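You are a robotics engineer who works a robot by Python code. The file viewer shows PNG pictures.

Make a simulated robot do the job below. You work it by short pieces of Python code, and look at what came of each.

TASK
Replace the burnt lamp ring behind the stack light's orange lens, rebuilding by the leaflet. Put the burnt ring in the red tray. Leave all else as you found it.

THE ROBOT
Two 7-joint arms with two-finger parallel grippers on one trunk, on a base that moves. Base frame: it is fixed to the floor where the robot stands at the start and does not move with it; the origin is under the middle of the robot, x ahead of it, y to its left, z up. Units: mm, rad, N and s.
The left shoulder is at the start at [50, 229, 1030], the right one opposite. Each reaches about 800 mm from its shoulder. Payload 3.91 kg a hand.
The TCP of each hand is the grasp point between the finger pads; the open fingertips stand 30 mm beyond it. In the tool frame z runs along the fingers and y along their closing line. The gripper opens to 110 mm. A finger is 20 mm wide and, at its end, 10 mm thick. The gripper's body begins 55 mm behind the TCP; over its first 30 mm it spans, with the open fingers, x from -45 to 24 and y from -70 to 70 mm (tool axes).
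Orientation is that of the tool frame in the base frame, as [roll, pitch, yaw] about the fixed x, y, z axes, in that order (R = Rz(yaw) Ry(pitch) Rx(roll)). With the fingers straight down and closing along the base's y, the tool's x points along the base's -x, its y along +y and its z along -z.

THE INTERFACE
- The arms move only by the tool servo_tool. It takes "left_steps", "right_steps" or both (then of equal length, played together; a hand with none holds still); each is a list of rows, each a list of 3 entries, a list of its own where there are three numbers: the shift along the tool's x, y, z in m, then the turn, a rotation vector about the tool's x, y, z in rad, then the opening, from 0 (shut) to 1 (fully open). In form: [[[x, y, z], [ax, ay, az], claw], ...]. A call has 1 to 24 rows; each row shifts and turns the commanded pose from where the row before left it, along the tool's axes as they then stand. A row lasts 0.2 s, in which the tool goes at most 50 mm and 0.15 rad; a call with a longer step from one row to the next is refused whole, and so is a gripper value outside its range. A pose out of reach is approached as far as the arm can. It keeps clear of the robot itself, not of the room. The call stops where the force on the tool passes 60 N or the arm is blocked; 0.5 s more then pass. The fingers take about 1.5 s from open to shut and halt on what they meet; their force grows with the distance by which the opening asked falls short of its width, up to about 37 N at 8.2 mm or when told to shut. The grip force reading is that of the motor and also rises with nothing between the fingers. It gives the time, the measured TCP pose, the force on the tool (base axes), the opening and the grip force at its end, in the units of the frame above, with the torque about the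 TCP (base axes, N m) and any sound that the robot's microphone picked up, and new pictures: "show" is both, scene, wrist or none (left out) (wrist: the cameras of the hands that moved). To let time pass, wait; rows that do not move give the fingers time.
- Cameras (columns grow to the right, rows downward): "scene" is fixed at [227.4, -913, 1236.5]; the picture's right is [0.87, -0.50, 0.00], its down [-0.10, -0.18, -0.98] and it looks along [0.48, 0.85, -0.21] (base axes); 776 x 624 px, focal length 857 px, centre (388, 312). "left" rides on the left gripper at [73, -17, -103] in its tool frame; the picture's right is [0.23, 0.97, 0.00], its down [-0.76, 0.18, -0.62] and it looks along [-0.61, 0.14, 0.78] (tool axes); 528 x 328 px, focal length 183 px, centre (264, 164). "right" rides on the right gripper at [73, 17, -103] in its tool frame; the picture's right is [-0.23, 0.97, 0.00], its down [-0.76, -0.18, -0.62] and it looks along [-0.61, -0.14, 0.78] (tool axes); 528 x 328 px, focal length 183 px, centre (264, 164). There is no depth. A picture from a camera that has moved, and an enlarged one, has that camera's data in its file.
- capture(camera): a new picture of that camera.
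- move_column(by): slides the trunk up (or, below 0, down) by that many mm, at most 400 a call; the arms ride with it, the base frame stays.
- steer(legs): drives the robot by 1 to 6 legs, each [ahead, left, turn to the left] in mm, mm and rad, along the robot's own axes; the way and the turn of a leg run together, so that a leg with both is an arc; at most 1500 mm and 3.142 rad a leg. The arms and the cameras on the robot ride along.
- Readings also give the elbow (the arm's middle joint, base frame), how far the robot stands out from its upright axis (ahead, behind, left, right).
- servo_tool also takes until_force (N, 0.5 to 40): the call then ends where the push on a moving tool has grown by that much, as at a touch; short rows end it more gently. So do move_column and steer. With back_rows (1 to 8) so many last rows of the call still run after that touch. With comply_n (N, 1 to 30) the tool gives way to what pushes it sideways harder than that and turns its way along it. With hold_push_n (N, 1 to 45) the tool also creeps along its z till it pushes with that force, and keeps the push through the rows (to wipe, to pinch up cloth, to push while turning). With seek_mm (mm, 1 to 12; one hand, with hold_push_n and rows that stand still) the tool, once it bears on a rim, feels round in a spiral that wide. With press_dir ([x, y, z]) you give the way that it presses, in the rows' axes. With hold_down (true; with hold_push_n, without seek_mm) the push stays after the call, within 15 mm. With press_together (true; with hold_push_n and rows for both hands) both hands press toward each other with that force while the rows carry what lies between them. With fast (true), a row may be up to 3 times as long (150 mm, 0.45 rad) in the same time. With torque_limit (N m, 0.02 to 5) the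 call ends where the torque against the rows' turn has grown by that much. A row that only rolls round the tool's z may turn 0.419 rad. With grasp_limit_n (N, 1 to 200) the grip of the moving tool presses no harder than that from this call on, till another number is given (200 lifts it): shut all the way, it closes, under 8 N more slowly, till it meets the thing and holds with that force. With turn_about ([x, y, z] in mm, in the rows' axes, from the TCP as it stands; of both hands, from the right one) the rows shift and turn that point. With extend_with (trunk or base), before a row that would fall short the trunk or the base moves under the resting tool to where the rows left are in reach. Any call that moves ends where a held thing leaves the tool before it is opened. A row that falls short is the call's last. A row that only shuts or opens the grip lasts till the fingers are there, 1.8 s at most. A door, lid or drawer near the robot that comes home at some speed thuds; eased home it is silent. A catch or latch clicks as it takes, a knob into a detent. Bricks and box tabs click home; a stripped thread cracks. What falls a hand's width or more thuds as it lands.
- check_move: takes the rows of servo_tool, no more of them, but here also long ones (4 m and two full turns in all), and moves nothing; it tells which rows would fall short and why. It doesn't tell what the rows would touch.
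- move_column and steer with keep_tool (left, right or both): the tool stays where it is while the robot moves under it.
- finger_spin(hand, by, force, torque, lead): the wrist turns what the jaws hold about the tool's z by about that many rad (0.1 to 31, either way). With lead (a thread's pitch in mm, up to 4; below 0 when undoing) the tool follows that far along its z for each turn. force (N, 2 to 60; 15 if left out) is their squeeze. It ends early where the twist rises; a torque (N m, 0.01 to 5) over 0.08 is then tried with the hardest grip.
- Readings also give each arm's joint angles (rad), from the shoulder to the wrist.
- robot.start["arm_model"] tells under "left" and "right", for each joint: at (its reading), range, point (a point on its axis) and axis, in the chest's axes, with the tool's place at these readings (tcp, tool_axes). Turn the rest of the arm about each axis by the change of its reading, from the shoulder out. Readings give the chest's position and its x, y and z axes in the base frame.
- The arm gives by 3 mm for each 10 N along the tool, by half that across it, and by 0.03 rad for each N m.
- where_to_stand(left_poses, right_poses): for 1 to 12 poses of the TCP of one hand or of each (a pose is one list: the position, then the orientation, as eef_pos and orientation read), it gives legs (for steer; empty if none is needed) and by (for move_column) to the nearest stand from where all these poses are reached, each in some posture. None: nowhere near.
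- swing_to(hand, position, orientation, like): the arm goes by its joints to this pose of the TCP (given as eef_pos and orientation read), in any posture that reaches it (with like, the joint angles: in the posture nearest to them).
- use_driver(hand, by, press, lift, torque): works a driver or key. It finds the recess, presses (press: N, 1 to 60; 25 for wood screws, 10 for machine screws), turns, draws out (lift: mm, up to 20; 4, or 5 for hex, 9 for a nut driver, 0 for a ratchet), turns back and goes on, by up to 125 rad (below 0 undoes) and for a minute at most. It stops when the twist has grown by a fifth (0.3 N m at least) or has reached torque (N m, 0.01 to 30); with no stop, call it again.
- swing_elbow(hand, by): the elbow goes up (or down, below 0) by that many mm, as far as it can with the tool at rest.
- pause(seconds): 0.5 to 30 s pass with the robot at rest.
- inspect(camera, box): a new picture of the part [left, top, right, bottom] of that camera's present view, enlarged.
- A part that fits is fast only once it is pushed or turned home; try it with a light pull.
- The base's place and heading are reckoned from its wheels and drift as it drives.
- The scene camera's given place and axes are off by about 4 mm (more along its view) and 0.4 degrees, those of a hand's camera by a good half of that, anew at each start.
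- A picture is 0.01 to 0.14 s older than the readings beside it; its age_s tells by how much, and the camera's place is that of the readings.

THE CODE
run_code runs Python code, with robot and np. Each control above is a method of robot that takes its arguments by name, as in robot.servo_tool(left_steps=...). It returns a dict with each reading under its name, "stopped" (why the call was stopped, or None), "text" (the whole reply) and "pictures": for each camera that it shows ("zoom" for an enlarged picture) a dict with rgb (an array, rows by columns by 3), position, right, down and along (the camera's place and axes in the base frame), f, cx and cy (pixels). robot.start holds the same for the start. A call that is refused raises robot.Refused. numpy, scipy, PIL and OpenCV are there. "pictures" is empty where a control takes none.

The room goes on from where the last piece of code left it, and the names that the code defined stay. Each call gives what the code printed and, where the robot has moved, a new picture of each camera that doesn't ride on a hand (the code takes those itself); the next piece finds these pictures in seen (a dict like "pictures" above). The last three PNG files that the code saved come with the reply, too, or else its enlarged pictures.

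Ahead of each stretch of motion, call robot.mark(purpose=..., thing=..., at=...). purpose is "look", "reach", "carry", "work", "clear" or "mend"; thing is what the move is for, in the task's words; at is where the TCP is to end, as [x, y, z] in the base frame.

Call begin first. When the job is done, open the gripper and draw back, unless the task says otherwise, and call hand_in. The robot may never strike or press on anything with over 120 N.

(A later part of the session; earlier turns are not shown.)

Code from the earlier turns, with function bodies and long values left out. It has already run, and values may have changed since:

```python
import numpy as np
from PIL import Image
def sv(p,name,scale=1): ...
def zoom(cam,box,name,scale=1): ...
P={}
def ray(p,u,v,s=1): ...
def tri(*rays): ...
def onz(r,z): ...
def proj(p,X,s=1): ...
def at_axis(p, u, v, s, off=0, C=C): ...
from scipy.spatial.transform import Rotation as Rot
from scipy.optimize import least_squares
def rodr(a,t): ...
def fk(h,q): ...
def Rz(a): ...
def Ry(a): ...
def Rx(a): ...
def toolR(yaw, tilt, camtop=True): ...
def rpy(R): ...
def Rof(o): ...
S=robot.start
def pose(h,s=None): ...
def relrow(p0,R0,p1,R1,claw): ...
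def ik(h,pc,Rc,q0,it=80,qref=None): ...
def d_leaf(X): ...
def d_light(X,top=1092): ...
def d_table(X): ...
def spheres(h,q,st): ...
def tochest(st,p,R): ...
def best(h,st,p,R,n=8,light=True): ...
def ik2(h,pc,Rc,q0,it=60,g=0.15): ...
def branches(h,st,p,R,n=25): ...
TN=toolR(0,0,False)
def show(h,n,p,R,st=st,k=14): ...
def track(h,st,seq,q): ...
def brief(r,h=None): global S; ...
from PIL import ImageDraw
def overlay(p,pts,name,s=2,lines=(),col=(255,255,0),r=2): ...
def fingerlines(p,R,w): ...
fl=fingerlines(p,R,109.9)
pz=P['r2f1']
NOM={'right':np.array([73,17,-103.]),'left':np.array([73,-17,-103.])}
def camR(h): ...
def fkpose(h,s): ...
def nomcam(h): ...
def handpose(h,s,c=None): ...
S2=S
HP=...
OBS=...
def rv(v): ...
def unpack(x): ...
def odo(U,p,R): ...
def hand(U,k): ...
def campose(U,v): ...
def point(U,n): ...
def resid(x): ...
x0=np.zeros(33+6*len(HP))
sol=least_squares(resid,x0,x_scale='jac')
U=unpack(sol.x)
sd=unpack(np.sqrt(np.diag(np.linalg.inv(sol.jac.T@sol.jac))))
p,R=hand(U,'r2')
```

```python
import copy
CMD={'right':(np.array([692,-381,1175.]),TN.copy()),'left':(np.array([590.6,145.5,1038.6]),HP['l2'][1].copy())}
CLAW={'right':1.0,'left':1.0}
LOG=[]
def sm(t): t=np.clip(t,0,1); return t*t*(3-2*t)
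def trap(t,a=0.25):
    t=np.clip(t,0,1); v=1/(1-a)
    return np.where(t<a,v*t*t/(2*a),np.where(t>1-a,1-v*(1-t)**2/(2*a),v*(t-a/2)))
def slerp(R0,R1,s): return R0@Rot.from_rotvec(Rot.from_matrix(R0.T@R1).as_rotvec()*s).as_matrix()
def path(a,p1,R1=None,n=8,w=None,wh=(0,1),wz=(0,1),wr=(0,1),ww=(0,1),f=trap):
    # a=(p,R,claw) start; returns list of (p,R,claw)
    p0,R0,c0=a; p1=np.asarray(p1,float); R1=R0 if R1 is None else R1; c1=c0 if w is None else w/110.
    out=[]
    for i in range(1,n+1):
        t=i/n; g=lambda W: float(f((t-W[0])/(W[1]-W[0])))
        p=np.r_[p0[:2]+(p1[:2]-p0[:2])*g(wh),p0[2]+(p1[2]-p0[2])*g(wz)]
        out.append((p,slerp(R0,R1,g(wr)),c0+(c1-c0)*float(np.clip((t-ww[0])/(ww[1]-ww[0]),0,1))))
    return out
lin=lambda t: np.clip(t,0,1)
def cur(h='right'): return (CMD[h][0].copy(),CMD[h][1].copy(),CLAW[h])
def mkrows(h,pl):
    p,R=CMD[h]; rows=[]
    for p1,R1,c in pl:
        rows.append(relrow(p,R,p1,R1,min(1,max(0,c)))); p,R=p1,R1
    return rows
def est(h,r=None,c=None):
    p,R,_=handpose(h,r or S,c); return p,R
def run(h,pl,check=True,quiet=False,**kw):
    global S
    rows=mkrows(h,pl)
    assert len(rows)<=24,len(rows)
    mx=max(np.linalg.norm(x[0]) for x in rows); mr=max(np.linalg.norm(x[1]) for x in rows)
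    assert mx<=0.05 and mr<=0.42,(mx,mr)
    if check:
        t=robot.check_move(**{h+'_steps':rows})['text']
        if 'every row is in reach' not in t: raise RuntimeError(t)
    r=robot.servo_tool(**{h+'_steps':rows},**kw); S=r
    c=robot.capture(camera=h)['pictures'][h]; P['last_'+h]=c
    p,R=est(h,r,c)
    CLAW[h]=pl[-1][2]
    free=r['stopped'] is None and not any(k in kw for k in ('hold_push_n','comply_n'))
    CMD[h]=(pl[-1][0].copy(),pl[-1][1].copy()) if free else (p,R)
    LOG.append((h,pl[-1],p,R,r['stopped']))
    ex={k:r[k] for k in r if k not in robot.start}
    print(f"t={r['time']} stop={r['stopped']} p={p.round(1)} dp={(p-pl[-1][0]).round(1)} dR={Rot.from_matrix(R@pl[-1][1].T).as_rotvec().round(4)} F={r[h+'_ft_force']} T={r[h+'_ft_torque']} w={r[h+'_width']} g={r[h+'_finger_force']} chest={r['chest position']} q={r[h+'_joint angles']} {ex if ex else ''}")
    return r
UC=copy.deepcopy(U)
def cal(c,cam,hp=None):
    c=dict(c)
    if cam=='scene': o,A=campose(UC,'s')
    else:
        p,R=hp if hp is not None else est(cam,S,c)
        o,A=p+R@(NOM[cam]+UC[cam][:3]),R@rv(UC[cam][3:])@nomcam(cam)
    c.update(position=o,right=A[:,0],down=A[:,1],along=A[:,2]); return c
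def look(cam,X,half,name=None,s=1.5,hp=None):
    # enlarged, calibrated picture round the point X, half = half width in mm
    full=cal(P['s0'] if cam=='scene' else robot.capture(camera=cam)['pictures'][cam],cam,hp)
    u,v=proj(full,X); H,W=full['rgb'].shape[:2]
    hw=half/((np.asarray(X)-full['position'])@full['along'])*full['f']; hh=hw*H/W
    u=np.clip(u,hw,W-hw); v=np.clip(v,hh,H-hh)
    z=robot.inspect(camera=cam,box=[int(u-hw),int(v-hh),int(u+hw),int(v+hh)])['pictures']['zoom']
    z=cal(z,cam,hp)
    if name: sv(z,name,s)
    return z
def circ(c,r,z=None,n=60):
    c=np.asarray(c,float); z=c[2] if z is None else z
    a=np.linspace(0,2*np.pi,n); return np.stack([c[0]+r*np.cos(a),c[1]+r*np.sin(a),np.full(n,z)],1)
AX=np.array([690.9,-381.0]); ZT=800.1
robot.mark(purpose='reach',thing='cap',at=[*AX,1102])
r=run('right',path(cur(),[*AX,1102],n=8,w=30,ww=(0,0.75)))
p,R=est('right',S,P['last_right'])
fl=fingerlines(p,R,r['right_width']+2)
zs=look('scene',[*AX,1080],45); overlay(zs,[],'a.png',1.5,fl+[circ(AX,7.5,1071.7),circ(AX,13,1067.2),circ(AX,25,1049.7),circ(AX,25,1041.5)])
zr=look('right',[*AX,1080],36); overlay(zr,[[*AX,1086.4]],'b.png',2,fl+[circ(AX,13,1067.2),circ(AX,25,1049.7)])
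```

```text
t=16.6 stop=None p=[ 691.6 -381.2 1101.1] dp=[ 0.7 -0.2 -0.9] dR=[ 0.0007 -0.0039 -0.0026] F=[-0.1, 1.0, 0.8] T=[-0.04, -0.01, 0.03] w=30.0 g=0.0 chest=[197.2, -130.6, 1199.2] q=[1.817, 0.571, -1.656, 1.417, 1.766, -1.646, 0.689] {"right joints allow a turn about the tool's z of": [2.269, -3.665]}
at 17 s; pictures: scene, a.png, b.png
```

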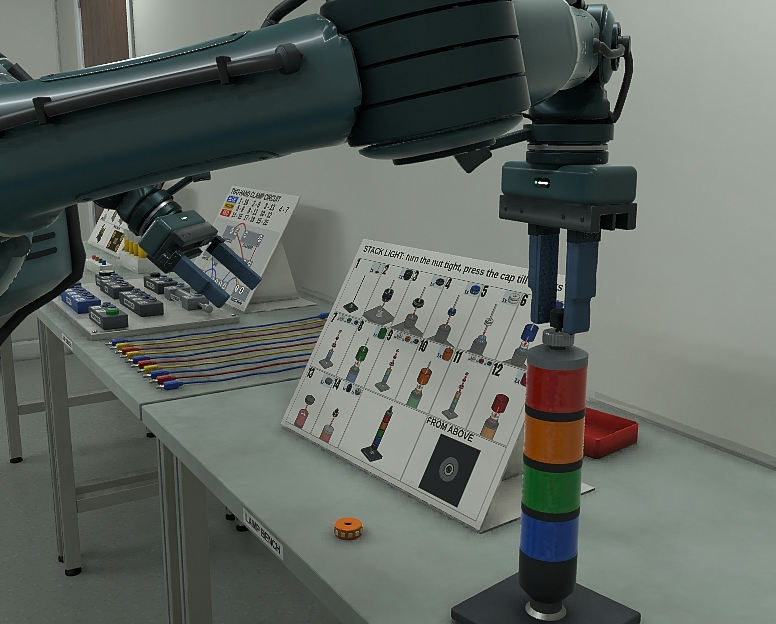

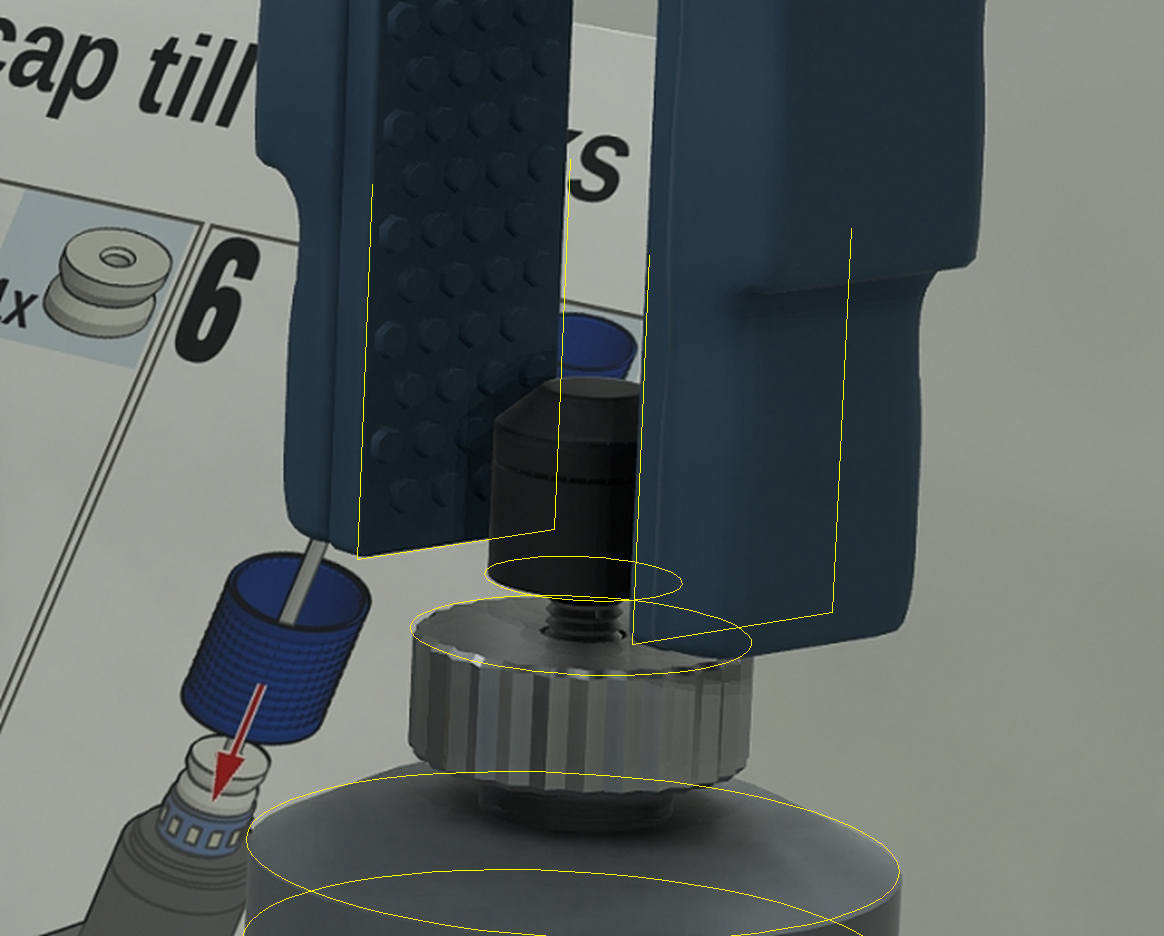

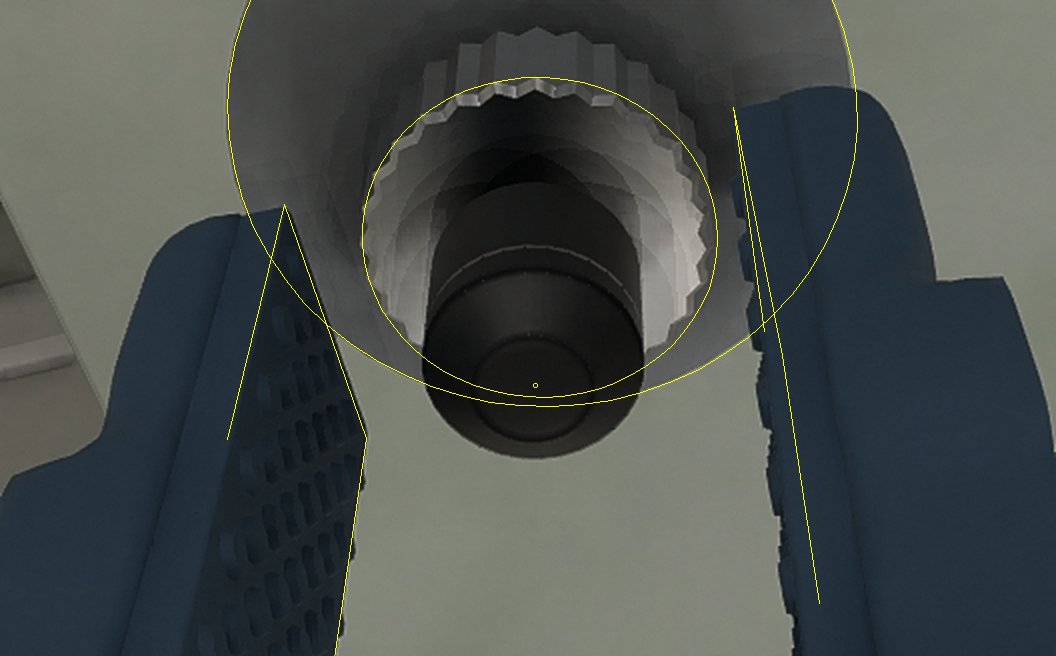

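```python
robot.mark(purpose='work',thing='cap',at=[*AX,1122])
a=cur(); r=run('right',[(a[0],a[1],0.0)],grasp_limit_n=30)
P['base0']=look('scene',[650,-380,812],60)
a=cur(); r=run('right',path(a,a[0]+[0,0,20],n=10,f=lin),until_force=10)
zs=look('scene',[*AX,1080],45,'a.png')
P['base1']=look('scene',[650,-380,812],60,'b.png')
```

```text
t=17.6 stop=None p=[ 691.8 -381.6 1101.3] dp=[ 0.9 -0.6 -0.7] dR=[-0.0001 -0.0035 -0.0033] F=[-0.5, -0.4, 0.3] T=[0.0, 0.02, -0.03] w=13.7 g=27.6 chest=[197.8, -131.4, 1199.0] q=[1.836, 0.569, -1.684, 1.415, 1.785, -1.632, 0.686] {'left_mean force': [-0.02, -0.14, -0.11], 'right_mean force': [-0.15, 0.01, 0.01], "right joints allow a turn about the tool's z of": [2.269, -3.665]}
t=20.0 stop=None p=[ 690.6 -381.8 1122.8] dp=[-0.3 -0.8  0.8] dR=[ 0.001  -0.0032 -0.0032] F=[0.7, 0.0, -0.5] T=[-0.04, 0.03, 0.04] w=13.7 g=27.6 chest=[197.8, -131.5, 1199.0] q=[1.864, 0.562, -1.663, 1.396, 1.803, -1.676, 0.679] {"right joints allow a turn about the tool's z of": [2.618, -3.665], 'heard': 'pop'}
at 20 s; pictures: scene, a.png, b.png
```

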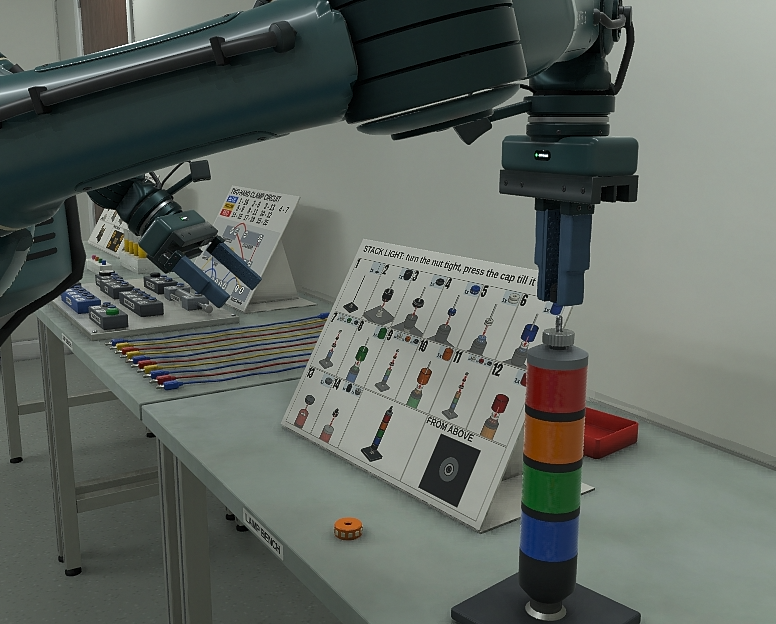

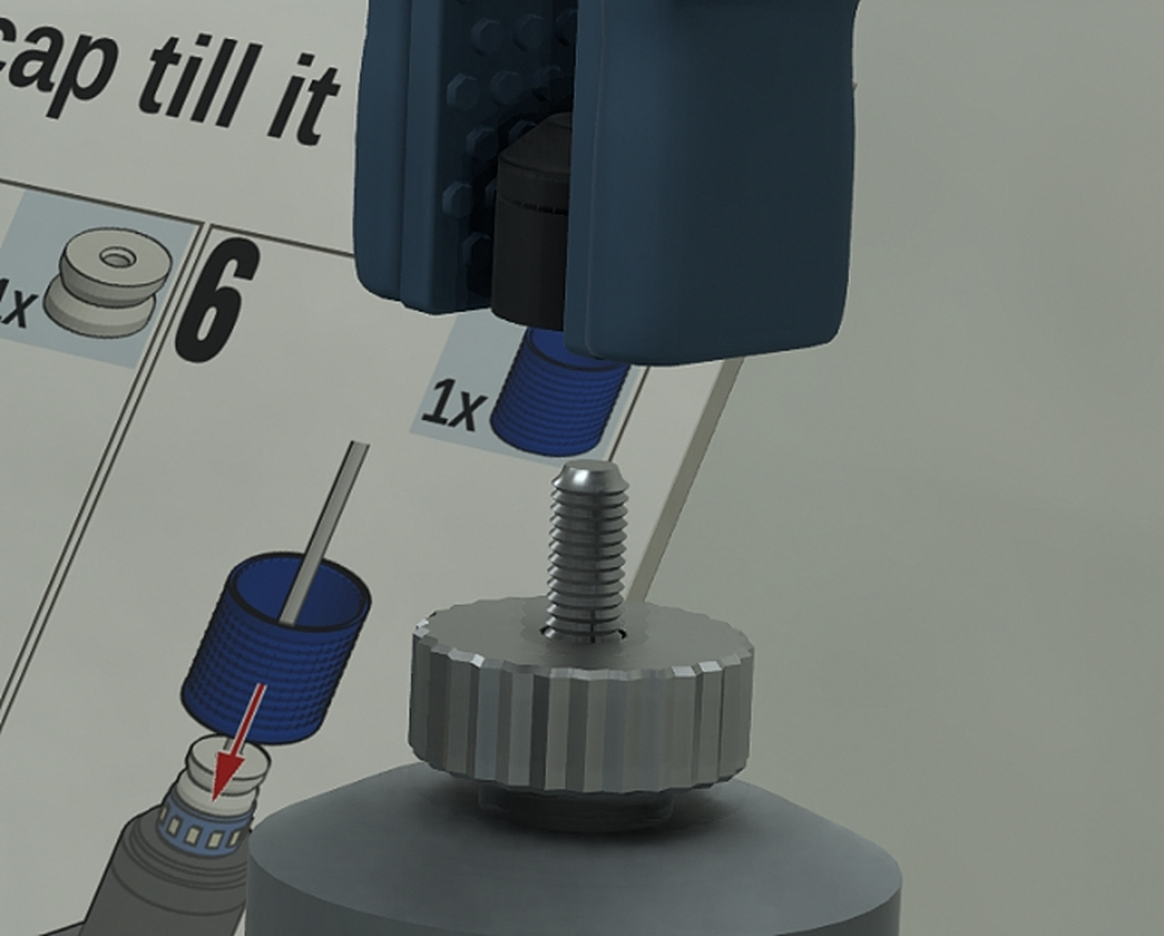

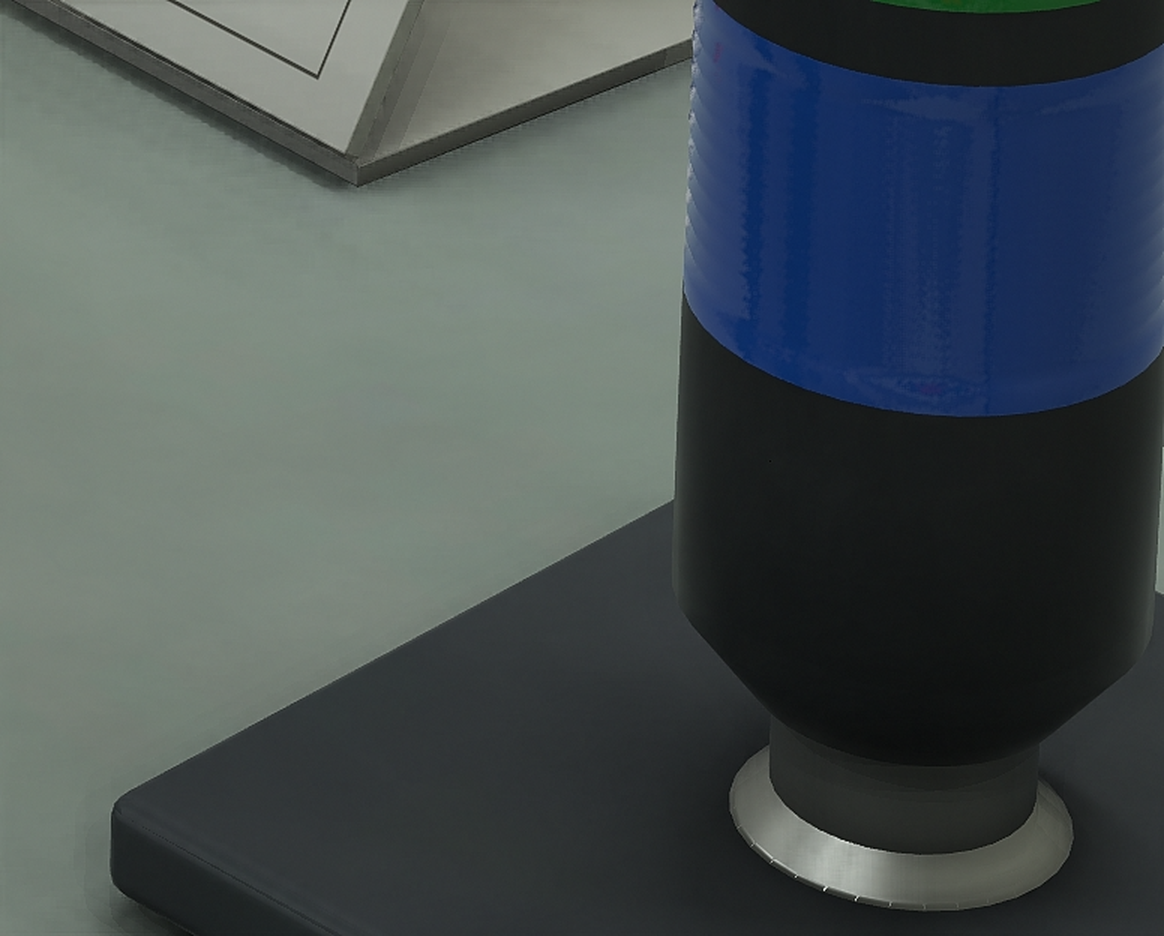

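```python
C=AX.copy()
o,d=ray(zs,591,465,1.5); print('rod tip',at_axis(zs,591,465,1.5,0,AX))
ZTIP=1080.7
BOX={'right':[222,128,310,183],'left':[218,128,306,183]}
def inhand(h,name=None,box=None):
    z=robot.inspect(camera=h,box=box or BOX[h])['pictures']['zoom']
    z=cal(z,h,(np.zeros(3),np.eye(3)))   # camera in the tool frame
    if name: sv(z,name,2)
    return z
REF={}; REF['cap']=inhand('right','a.png')
def gpts(w):
    g=[]
    for sg in (-1,1):
        for x in (-11,11):
            for z in np.linspace(-55,30,10):
                for y in (w/2,w/2+(10 if z>3 else 16)): g.append([x,sg*y,z])
    for x in np.linspace(-45,24,5):
        for y in np.linspace(-65,65,9):
            for z in (-55,-70,-85,-115): g.append([x,y,z])
    for a in np.linspace(0,6.28,12):
        for z in (-130,-160,-190): g.append([50*np.cos(a),50*np.sin(a),z])
    for x in (60,98):
        for y in (-35,0,35):
            for z in (-92,-130): g.append([x,y,z])
    return np.array(g,float)
STACKTOP=[1067.5]
def clear(pl,h='right',skip=0):
    m=[1e9]*3; prev=cur(h)
    for k,cu in enumerate(pl):
        if k>=skip:
          for s in (0.33,0.66,1):
            p=prev[0]+(cu[0]-prev[0])*s; R=slerp(prev[1],cu[1],s); X=p+gpts(max(cu[2]*110,15))@R.T
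            rr=np.linalg.norm(X[:,:2]-AX,axis=1)
            dl=np.minimum(np.hypot(np.maximum(0,rr-25),np.maximum(0,X[:,2]-STACKTOP[0])),np.hypot(np.maximum(0,rr-3),np.maximum(0,X[:,2]-ZTIP)))
            m=[min(m[0],dl.min()),min(m[1],d_leaf(X+[0,0,5]).min()),min(m[2],(X[:,2]-ZT).min())]
        prev=cu
    print('clearance light %.1f leaflet %.1f table %.1f'%tuple(m)); return m
PARK={'cap':np.array([600,-485.]),'nut':np.array([597,-438.])}
robot.mark(purpose='carry',thing='cap',at=[*PARK['cap'],ZT+30.5])
pl=path(cur(),[*PARK['cap'],ZT+35],n=13,wh=(0,0.55),wz=(0.2,1))
m=clear(pl); assert m[0]>8
r=run('right',pl)
a=cur(); r=run('right',path(a,a[0]-[0,0,8],n=6,f=lin),until_force=2.5)
sv(P['last_right'],'b.png',2)
```

```text
rod tip (0.19, 1080.68)
clearance light 11.3 leaflet 240.3 table 5.0
t=23.0 stop=None p=[ 600.6 -486.3  834.4] dp=[ 0.6 -1.3 -0.7] dR=[ 0.0009 -0.0002 -0.0022] F=[-0.1, -0.4, -0.1] T=[-0.02, -0.03, 0.01] w=13.7 g=27.5 chest=[197.8, -131.5, 1198.7] q=[1.407, 0.915, -1.906, 1.649, 1.421, -1.117, 0.63] {"right joints allow a turn about the tool's z of": [2.269, -3.491]}
t=24.8 stop=stopped in row 6 (right hand): the force on the tool changed by as much as was asked; the commanded pose now lies on the row's line, as far along as the tool got p=[ 599.8 -487.5  830. ] dp=[-0.2 -2.5  2.9] dR=[ 0.0004  0.0009 -0.0021] F=[-0.6, 0.8, 0.6] T=[-0.01, 0.01, 0.03] w=13.7 g=27.8 chest=[197.8, -131.5, 1198.7] q=[1.396, 0.911, -1.906, 1.641, 1.417, -1.11, 0.627] {"right joints allow a turn about the tool's z of": [2.269, -3.491], 'stopped in row 6 (right hand)': "the force on the tool changed by as much as was asked; the commanded pose now lies on the row's line, as far along as the tool got"}
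at 25 s; pictures: scene, a.png, b.png
```

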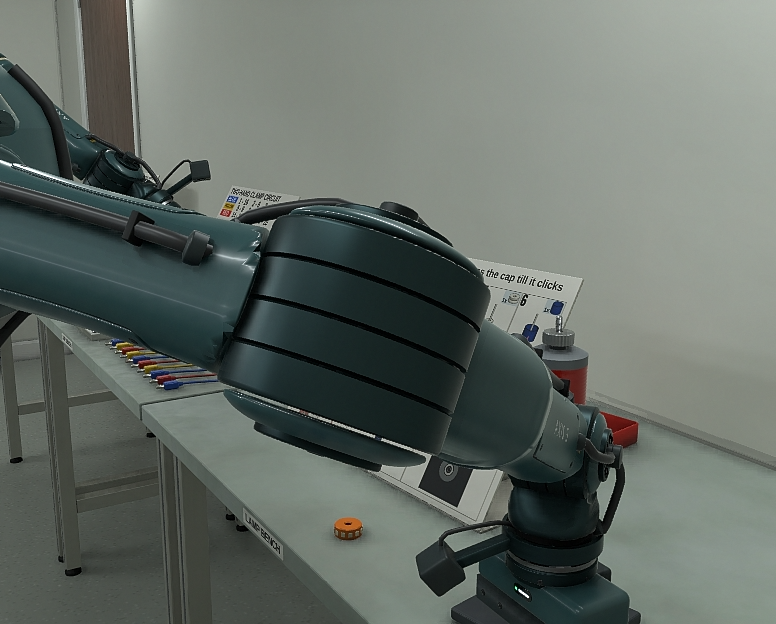

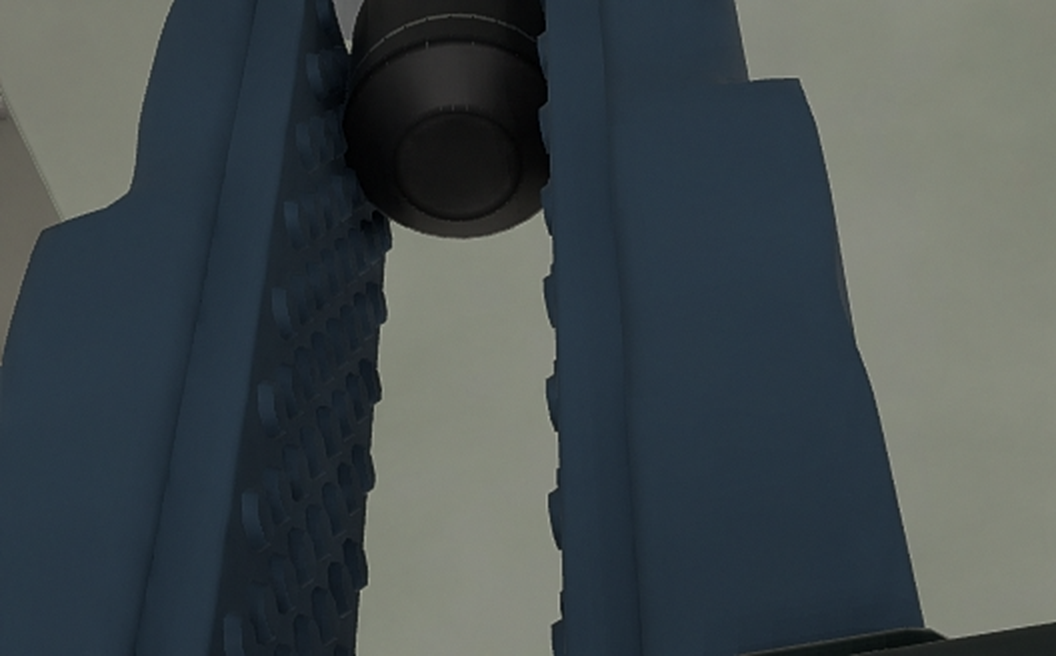

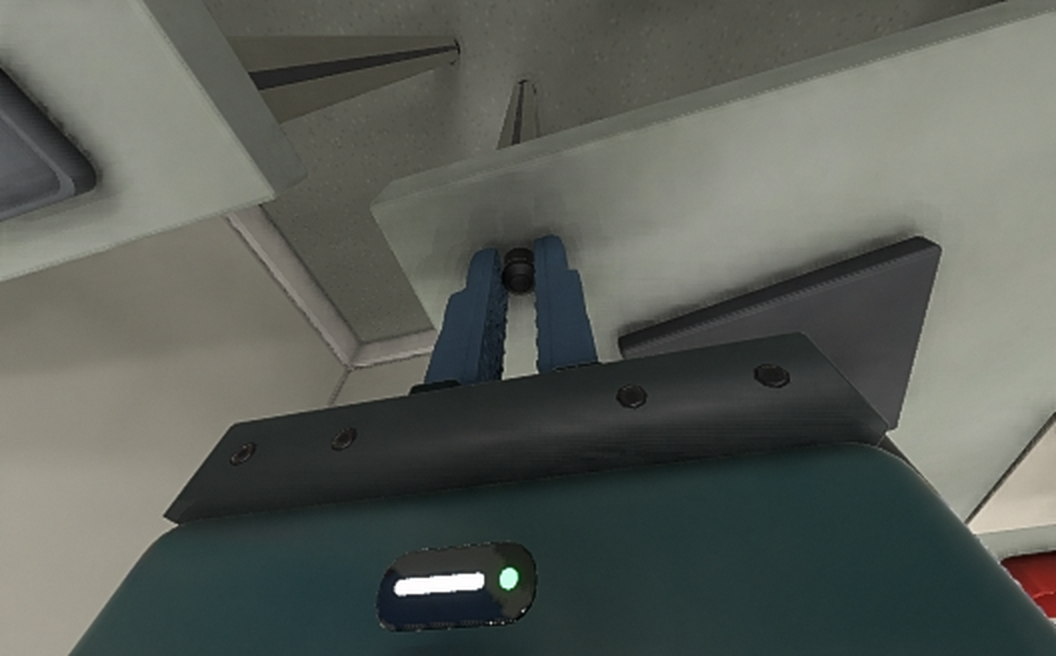

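```python
ZT=800.0
def run(h,pl,check=True,gain=0.5,**kw):
    global S
    rows=mkrows(h,pl)
    assert len(rows)<=24,len(rows)
    mx=max(np.linalg.norm(x[0]) for x in rows); mr=max(np.linalg.norm(x[1]) for x in rows)
    assert mx<=0.05 and mr<=0.42,(mx,mr)
    if check:
        t=robot.check_move(**{h+'_steps':rows})['text']
        if 'every row is in reach' not in t: raise RuntimeError(t)
    r=robot.servo_tool(**{h+'_steps':rows},**kw); S=r
    c=robot.capture(camera=h)['pictures'][h]; P['last_'+h]=c
    p,R=est(h,r,c)
    CLAW[h]=pl[-1][2]
    free=r['stopped'] is None and not any(k in kw for k in ('hold_push_n','comply_n'))
    CMD[h]=(pl[-1][0]+gain*(p-pl[-1][0]),slerp(pl[-1][1],R,gain)) if free else (p,R)
    LOG.append((h,pl[-1],p,R,r['stopped']))
    ex={k:r[k] for k in r if k not in robot.start and 'joints allow' not in k and 'stopped in' not in k and not (k.endswith('mean force') and not k.startswith(h))}
    print(f"t={r['time']} stop={(r['stopped'] or '')[:90]} p={p.round(1)} dp={(p-pl[-1][0]).round(1)} dR={Rot.from_matrix(R@pl[-1][1].T).as_rotvec().round(4)} F={r[h+'_ft_force']} T={r[h+'_ft_torque']} w={r[h+'_width']} g={r[h+'_finger_force']} chest={r['chest position']} q={r[h+'_joint angles']} {ex if ex else ''}")
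    return r
def grip(h,w,**kw):
    a=cur(h); return run(h,[(a[0],a[1],w/110.)],check=False,**kw)
BOXT=[216,105,304,160]
REF['cap']=inhand('right',None,BOXT)
PUT={'cap':cur()}
robot.mark(purpose='clear',thing='cap',at=[*PARK['cap'],860])
r=grip('right',26)
robot.mark(purpose='reach',thing='nut',at=[*AX,1087])
pl=path(cur(),[*AX,1126],TN,n=13,w=38,wz=(0,0.8),wh=(0.45,1),ww=(0.2,0.6))
m=clear(pl); assert m[0]>8
pl+=path(pl[-1],[*AX,1100],n=3)
r=run('right',pl)
p,R=est('right',S,P['last_right'])
fl=fingerlines(p,R,r['right_width']+2)
zs=look('scene',[*AX,1075],45); overlay(zs,[[*AX,ZTIP]],'a.png',1.5,fl+[circ(AX,13,1067.2),circ(AX,25,1049.7)])
zr=look('right',[*AX,1070],40); overlay(zr,[[*AX,ZTIP]],'b.png',2,fl+[circ(AX,13,1067.2),circ(AX,25,1049.7)])
```

```text
t=25.4 stop= p=[ 599.4 -485.7  830.7] dp=[-0.4  1.7  0.6] dR=[ 0.0005 -0.0002  0.0001] F=[-0.4, 0.9, -0.6] T=[0.01, 0.0, 0.04] w=26.2 g=0.1 chest=[197.8, -131.5, 1198.7] q=[1.396, 0.911, -1.906, 1.646, 1.415, -1.11, 0.632] {'right_mean force': [-0.04, 0.31, 0.07]}
clearance light 15.3 leaflet 240.2 table 2.7
t=28.9 stop= p=[ 690.5 -378.9 1099.9] dp=[-0.4  2.1 -0.1] dR=[-0.0005 -0.0008 -0.0024] F=[-0.4, 0.1, -0.6] T=[-0.03, 0.0, -0.03] w=38.0 g=0.2 chest=[198.3, -130.1, 1196.9] q=[1.829, 0.565, -1.674, 1.419, 1.78, -1.639, 0.693]
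at 29 s; pictures: scene, a.png, b.png
```

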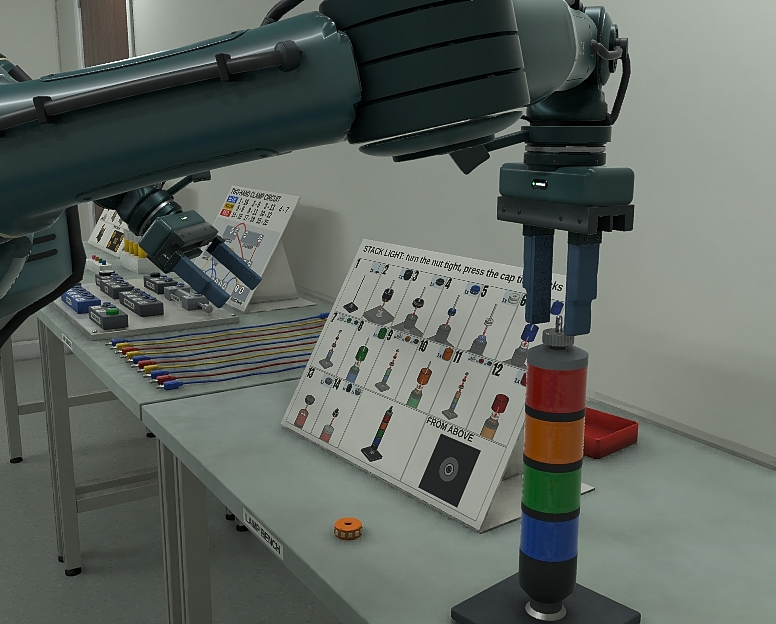

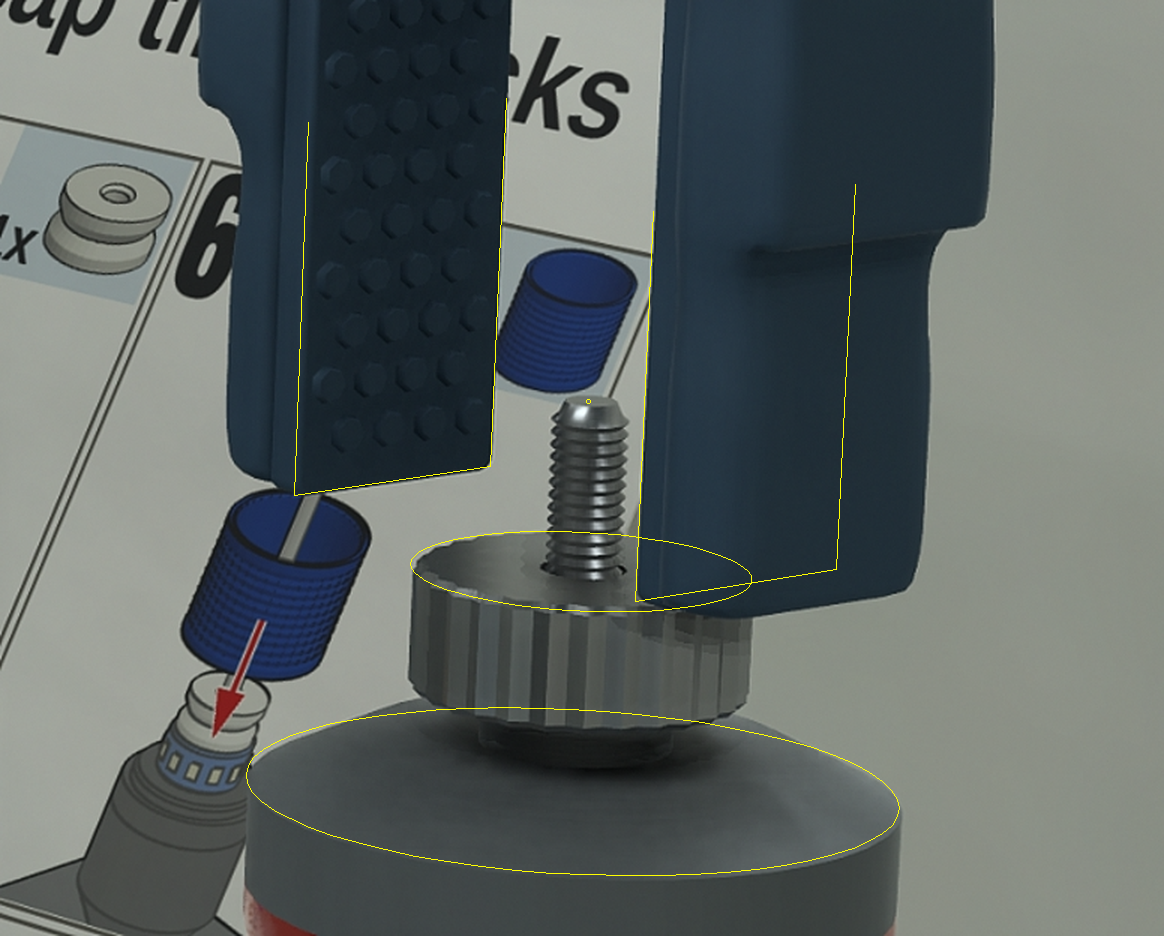

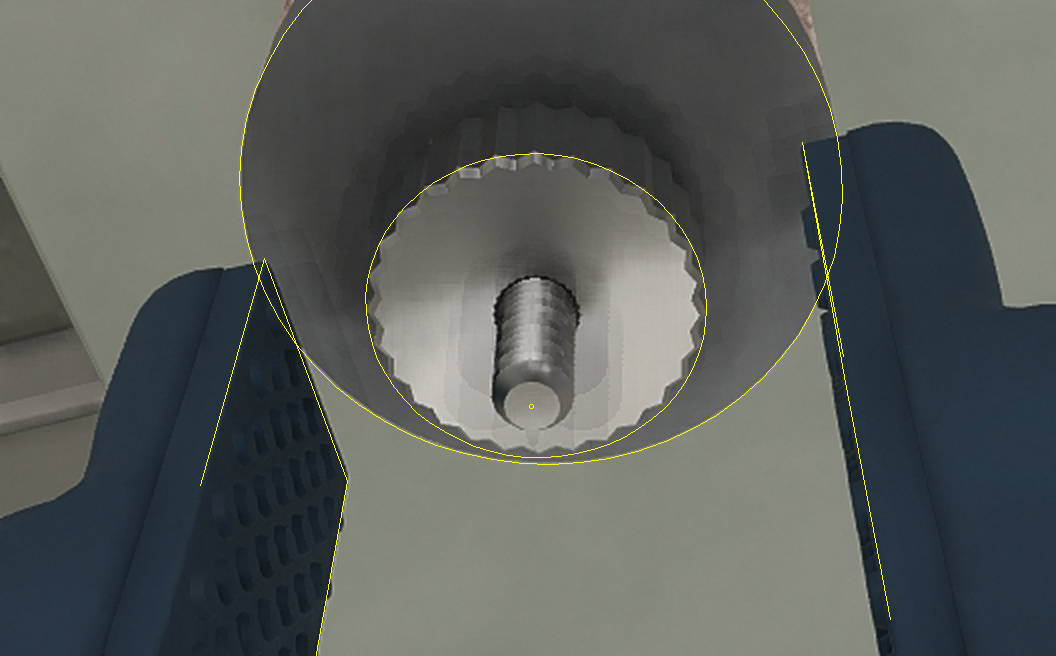

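```python
CMD['right']=(p,R)
r=run('right',path(cur(),[*AX,1087],TN,n=4,w=33,wh=(0,0.6),wr=(0,0.6)))
p,R=est('right',S,P['last_right'])
fl=fingerlines(p,R,r['right_width']+2)
zr=look('right',[*AX,1065],36); overlay(zr,[[*AX,ZTIP]],'b.png',2,fl+[circ(AX,13,1067.2)])
zs=look('scene',[*AX,1068],45); overlay(zs,[[*AX,ZTIP]],'a.png',1.5,fl+[circ(AX,13,1067.2),circ(AX,25,1049.7)])
```

```text
t=30.1 stop= p=[ 690.9 -380.9 1085.7] dp=[-0.   0.1 -1.3] dR=[ 0.0001 -0.0017  0.0069] F=[-0.4, 0.5, 0.2] T=[-0.01, 0.0, 0.05] w=34.1 g=0.0 chest=[198.2, -130.1, 1197.0] q=[1.805, 0.576, -1.679, 1.431, 1.761, -1.618, 0.682]
at 30 s; pictures: scene, b.png, a.png
```

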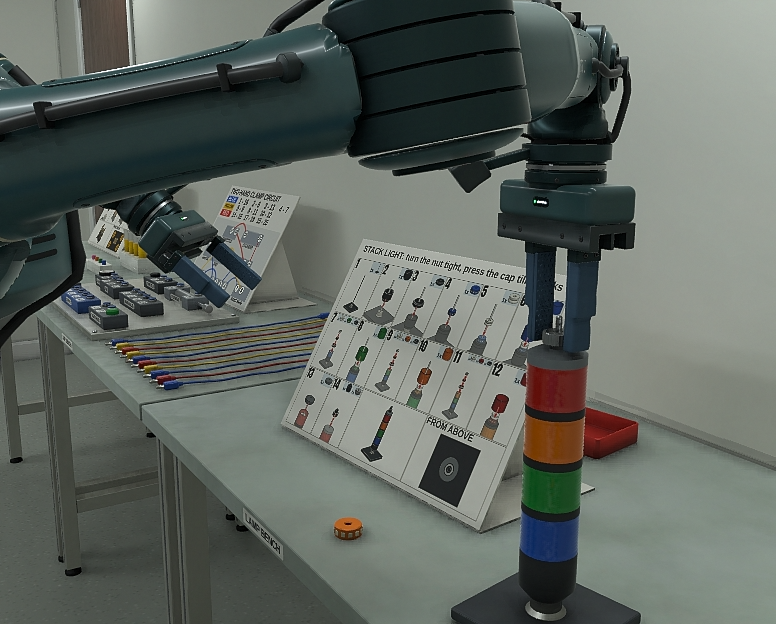

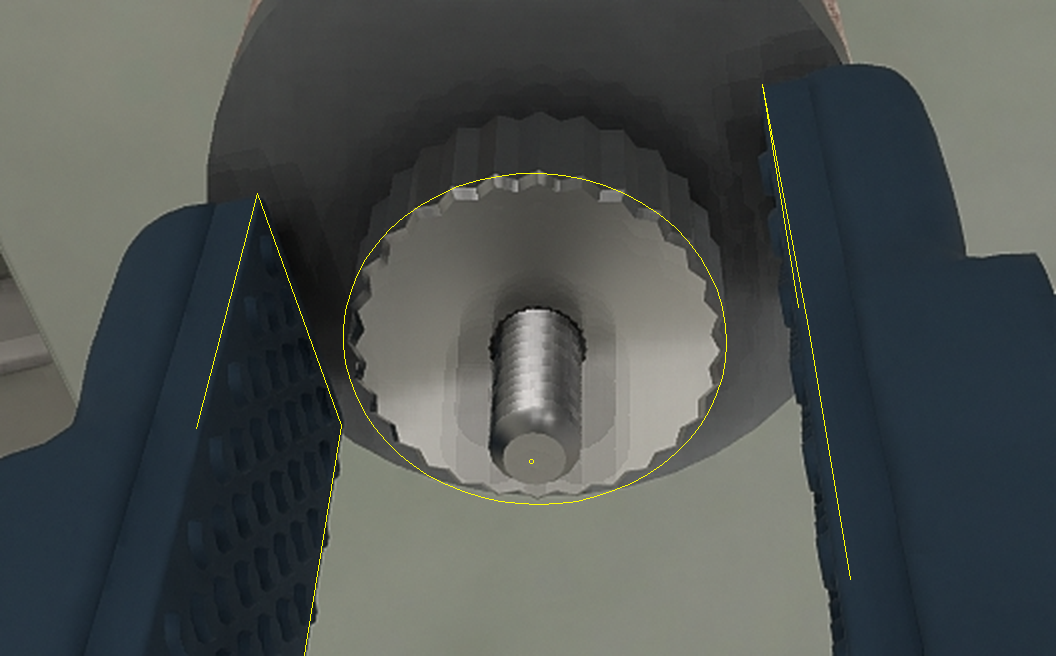

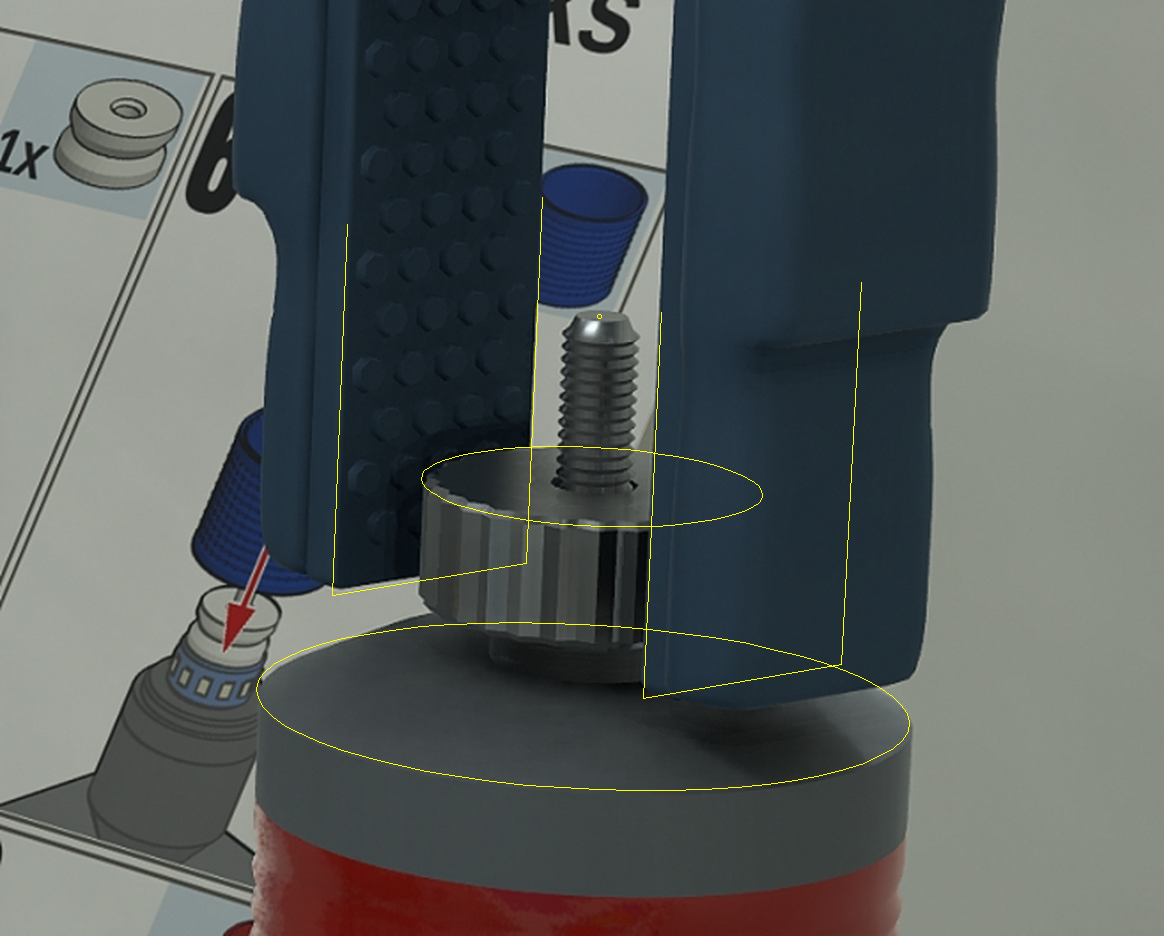

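```python
CMD['right']=(np.array([691.1,-381.0,1086.3]),CMD['right'][1])
robot.mark(purpose='work',thing='nut',at=[*AX,1086.3])
r=grip('right',0,grasp_limit_n=200)
a=cur(); pl=[(a[0],a[1]@Rz(-0.06*i),0.0) for i in range(1,6)]
r=run('right',pl,torque_limit=0.7,gain=0)
b=look('scene',[650,-380,812],60)
import cv2
def diffimg(a,b,name,s=1.5):
    A=np.asarray(a['rgb']).astype(float).mean(2); B=np.asarray(b['rgb']).astype(float).mean(2)
    Image.fromarray(np.clip(128+4*(cv2.GaussianBlur(B-A,(0,0),1)),0,255).astype(np.uint8)).resize((int(A.shape[1]*s),int(A.shape[0]*s))).save(name)
diffimg(P['base0'],b,'a.png',1)
zr=look('right',[*AX,1065],36,'b.png',2)
```

```text
t=31.1 stop= p=[ 690.9 -380.9 1085.6] dp=[-0.2  0.1 -0.7] dR=[ 0.0001 -0.0008  0.0027] F=[0.5, 0.4, 0.5] T=[0.0, 0.02, 0.01] w=24.5 g=37.5 chest=[198.2, -130.1, 1197.0] q=[1.805, 0.576, -1.679, 1.431, 1.761, -1.618, 0.684] {'right_mean force': [-0.12, -0.02, -0.1]}
t=32.4 stop= p=[ 690.7 -381.3 1085.8] dp=[-0.3 -0.4 -0.2] dR=[-0.0002 -0.0002 -0.0054] F=[0.1, -1.5, 0.3] T=[-0.01, -0.02, -0.04] w=24.5 g=37.0 chest=[198.3, -130.1, 1197.0] q=[1.787, 0.578, -1.651, 1.431, 1.744, -1.634, 0.393]
at 32 s; pictures: scene, a.png, b.png
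```

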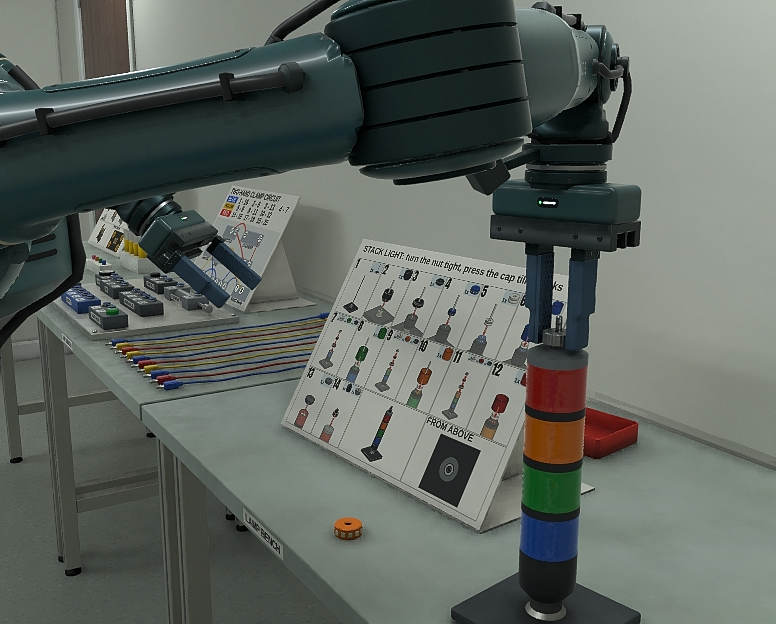

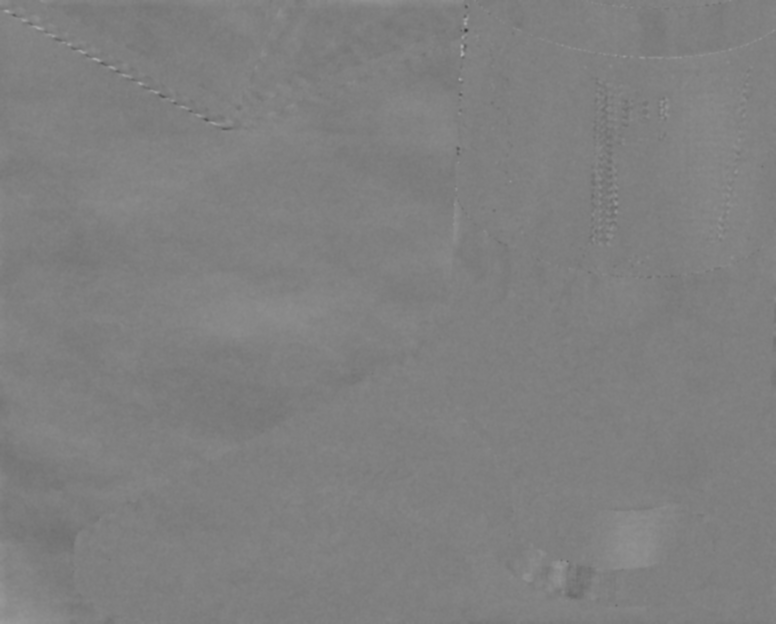

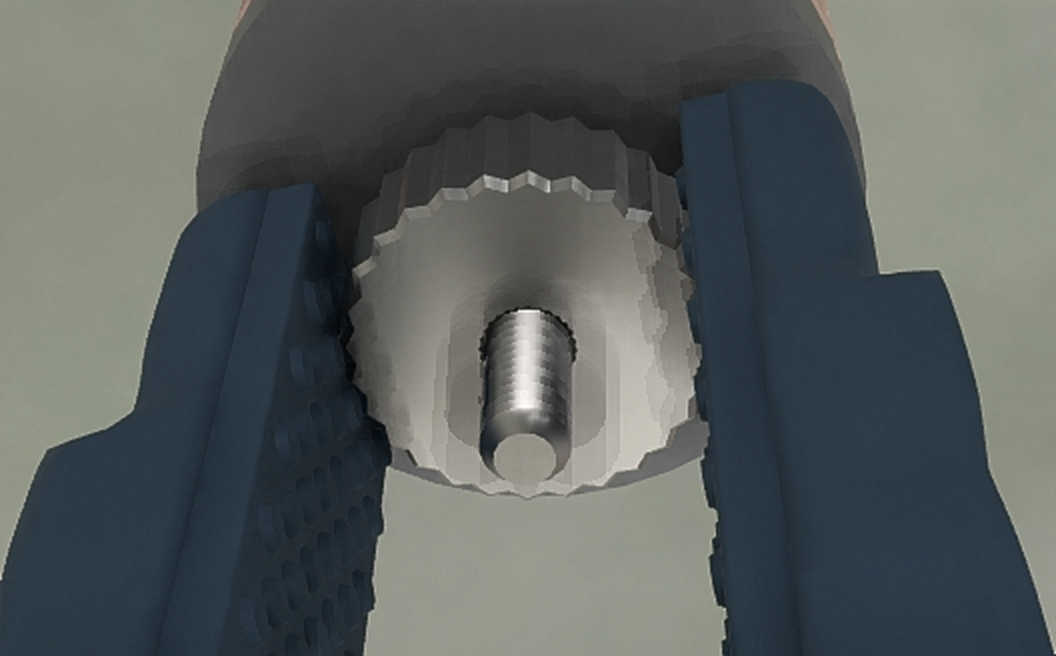

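```python
def spin(by,lead,**kw):
    global S
    r=robot.finger_spin(hand='right',by=by,lead=lead,**kw); S=r
    c=robot.capture(camera='right')['pictures']['right']; P['last_right']=c
    p,R=est('right',r,c); CMD['right']=(p,R); CLAW['right']=r['right_width']/110
    ex={k:r[k] for k in r if k not in robot.start}
    print(f"t={r['time']} stop={r['stopped']} p={p.round(1)} z_axis={R[:,2].round(4)} yaw={rpy(R)[2]:.3f} F={r['right_ft_force']} T={r['right_ft_torque']} w={r['right_width']} g={r['right_finger_force']} q={r['right_joint angles']} {ex}")
    return r
robot.mark(purpose='work',thing='nut',at=[*AX,1091])
r=spin(-31,-1.0,force=15)
p,R=CMD['right']
fl=fingerlines(p,R,r['right_width']+2)
zs=look('scene',[*AX,1068],45); overlay(zs,[[*AX,ZTIP]],'a.png',1.5,fl+[circ(AX,13,1067.2+4.98),circ(AX,25,1049.7)])
zr=look('right',[*AX,1070],36); overlay(zr,[[*AX,ZTIP]],'b.png',2,fl)
```

```text
Traceback (most recent call last):
  File "code29", line 11, in <module>
    r=spin(-31,-1.0,force=15)
  File "code29", line 4, in spin
    r=robot.finger_spin(hand='right',by=by,lead=lead,**kw); S=r
Refused: the controller broke the call off; the robot may have moved
at 101 s; pictures: scene
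```

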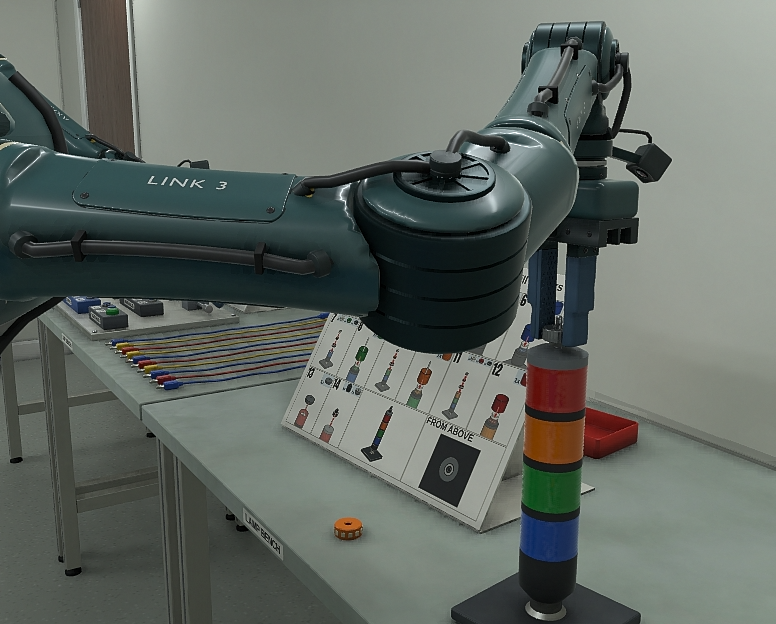

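```python
def status(h='right',t=0.5):
    global S
    r=robot.pause(seconds=t); S=r
    c=robot.capture(camera=h)['pictures'][h]; P['last_'+h]=c
    p,R=est(h,r,c)
    ex={k:r[k] for k in r if k not in robot.start}
    print(f"t={r['time']} p={p.round(1)} z_axis={R[:,2].round(4)} yaw={rpy(R)[2]:.3f} F={r[h+'_ft_force']} T={r[h+'_ft_torque']} w={r[h+'_width']} g={r[h+'_finger_force']} q={r[h+'_joint angles']} chest={r['chest position']} {ex}")
    return p,R
p,R=status(); r=S
CMD['right']=(p,R); CLAW['right']=r['right_width']/110
fl=fingerlines(p,R,r['right_width']+2)
zs=look('scene',[*AX,1068],45); overlay(zs,[[*AX,ZTIP]],'a.png',1.5,fl+[circ(AX,13,1067.2+4.98),circ(AX,25,1049.7)])
zr=look('right',[*AX,1070],36); overlay(zr,[[*AX,ZTIP]],'b.png',2,fl)
```

```text
t=101.9 p=[ 691.8 -380.4 1089.6] z_axis=[-0.0049 -0.0095 -0.9999] yaw=0.123 F=[1.1, -0.2, 0.7] T=[0.0, 0.04, 0.01] w=24.5 g=35.3 q=[1.463, 0.51, -1.117, 1.415, 1.401, -1.96, -2.574] chest=[197.7, -130.2, 1193.0] {'left_mean force': [0.43, 0.34, -0.12], 'right_mean force': [0.03, 0.15, 0.21]}
at 102 s; pictures: scene, a.png, b.png
```

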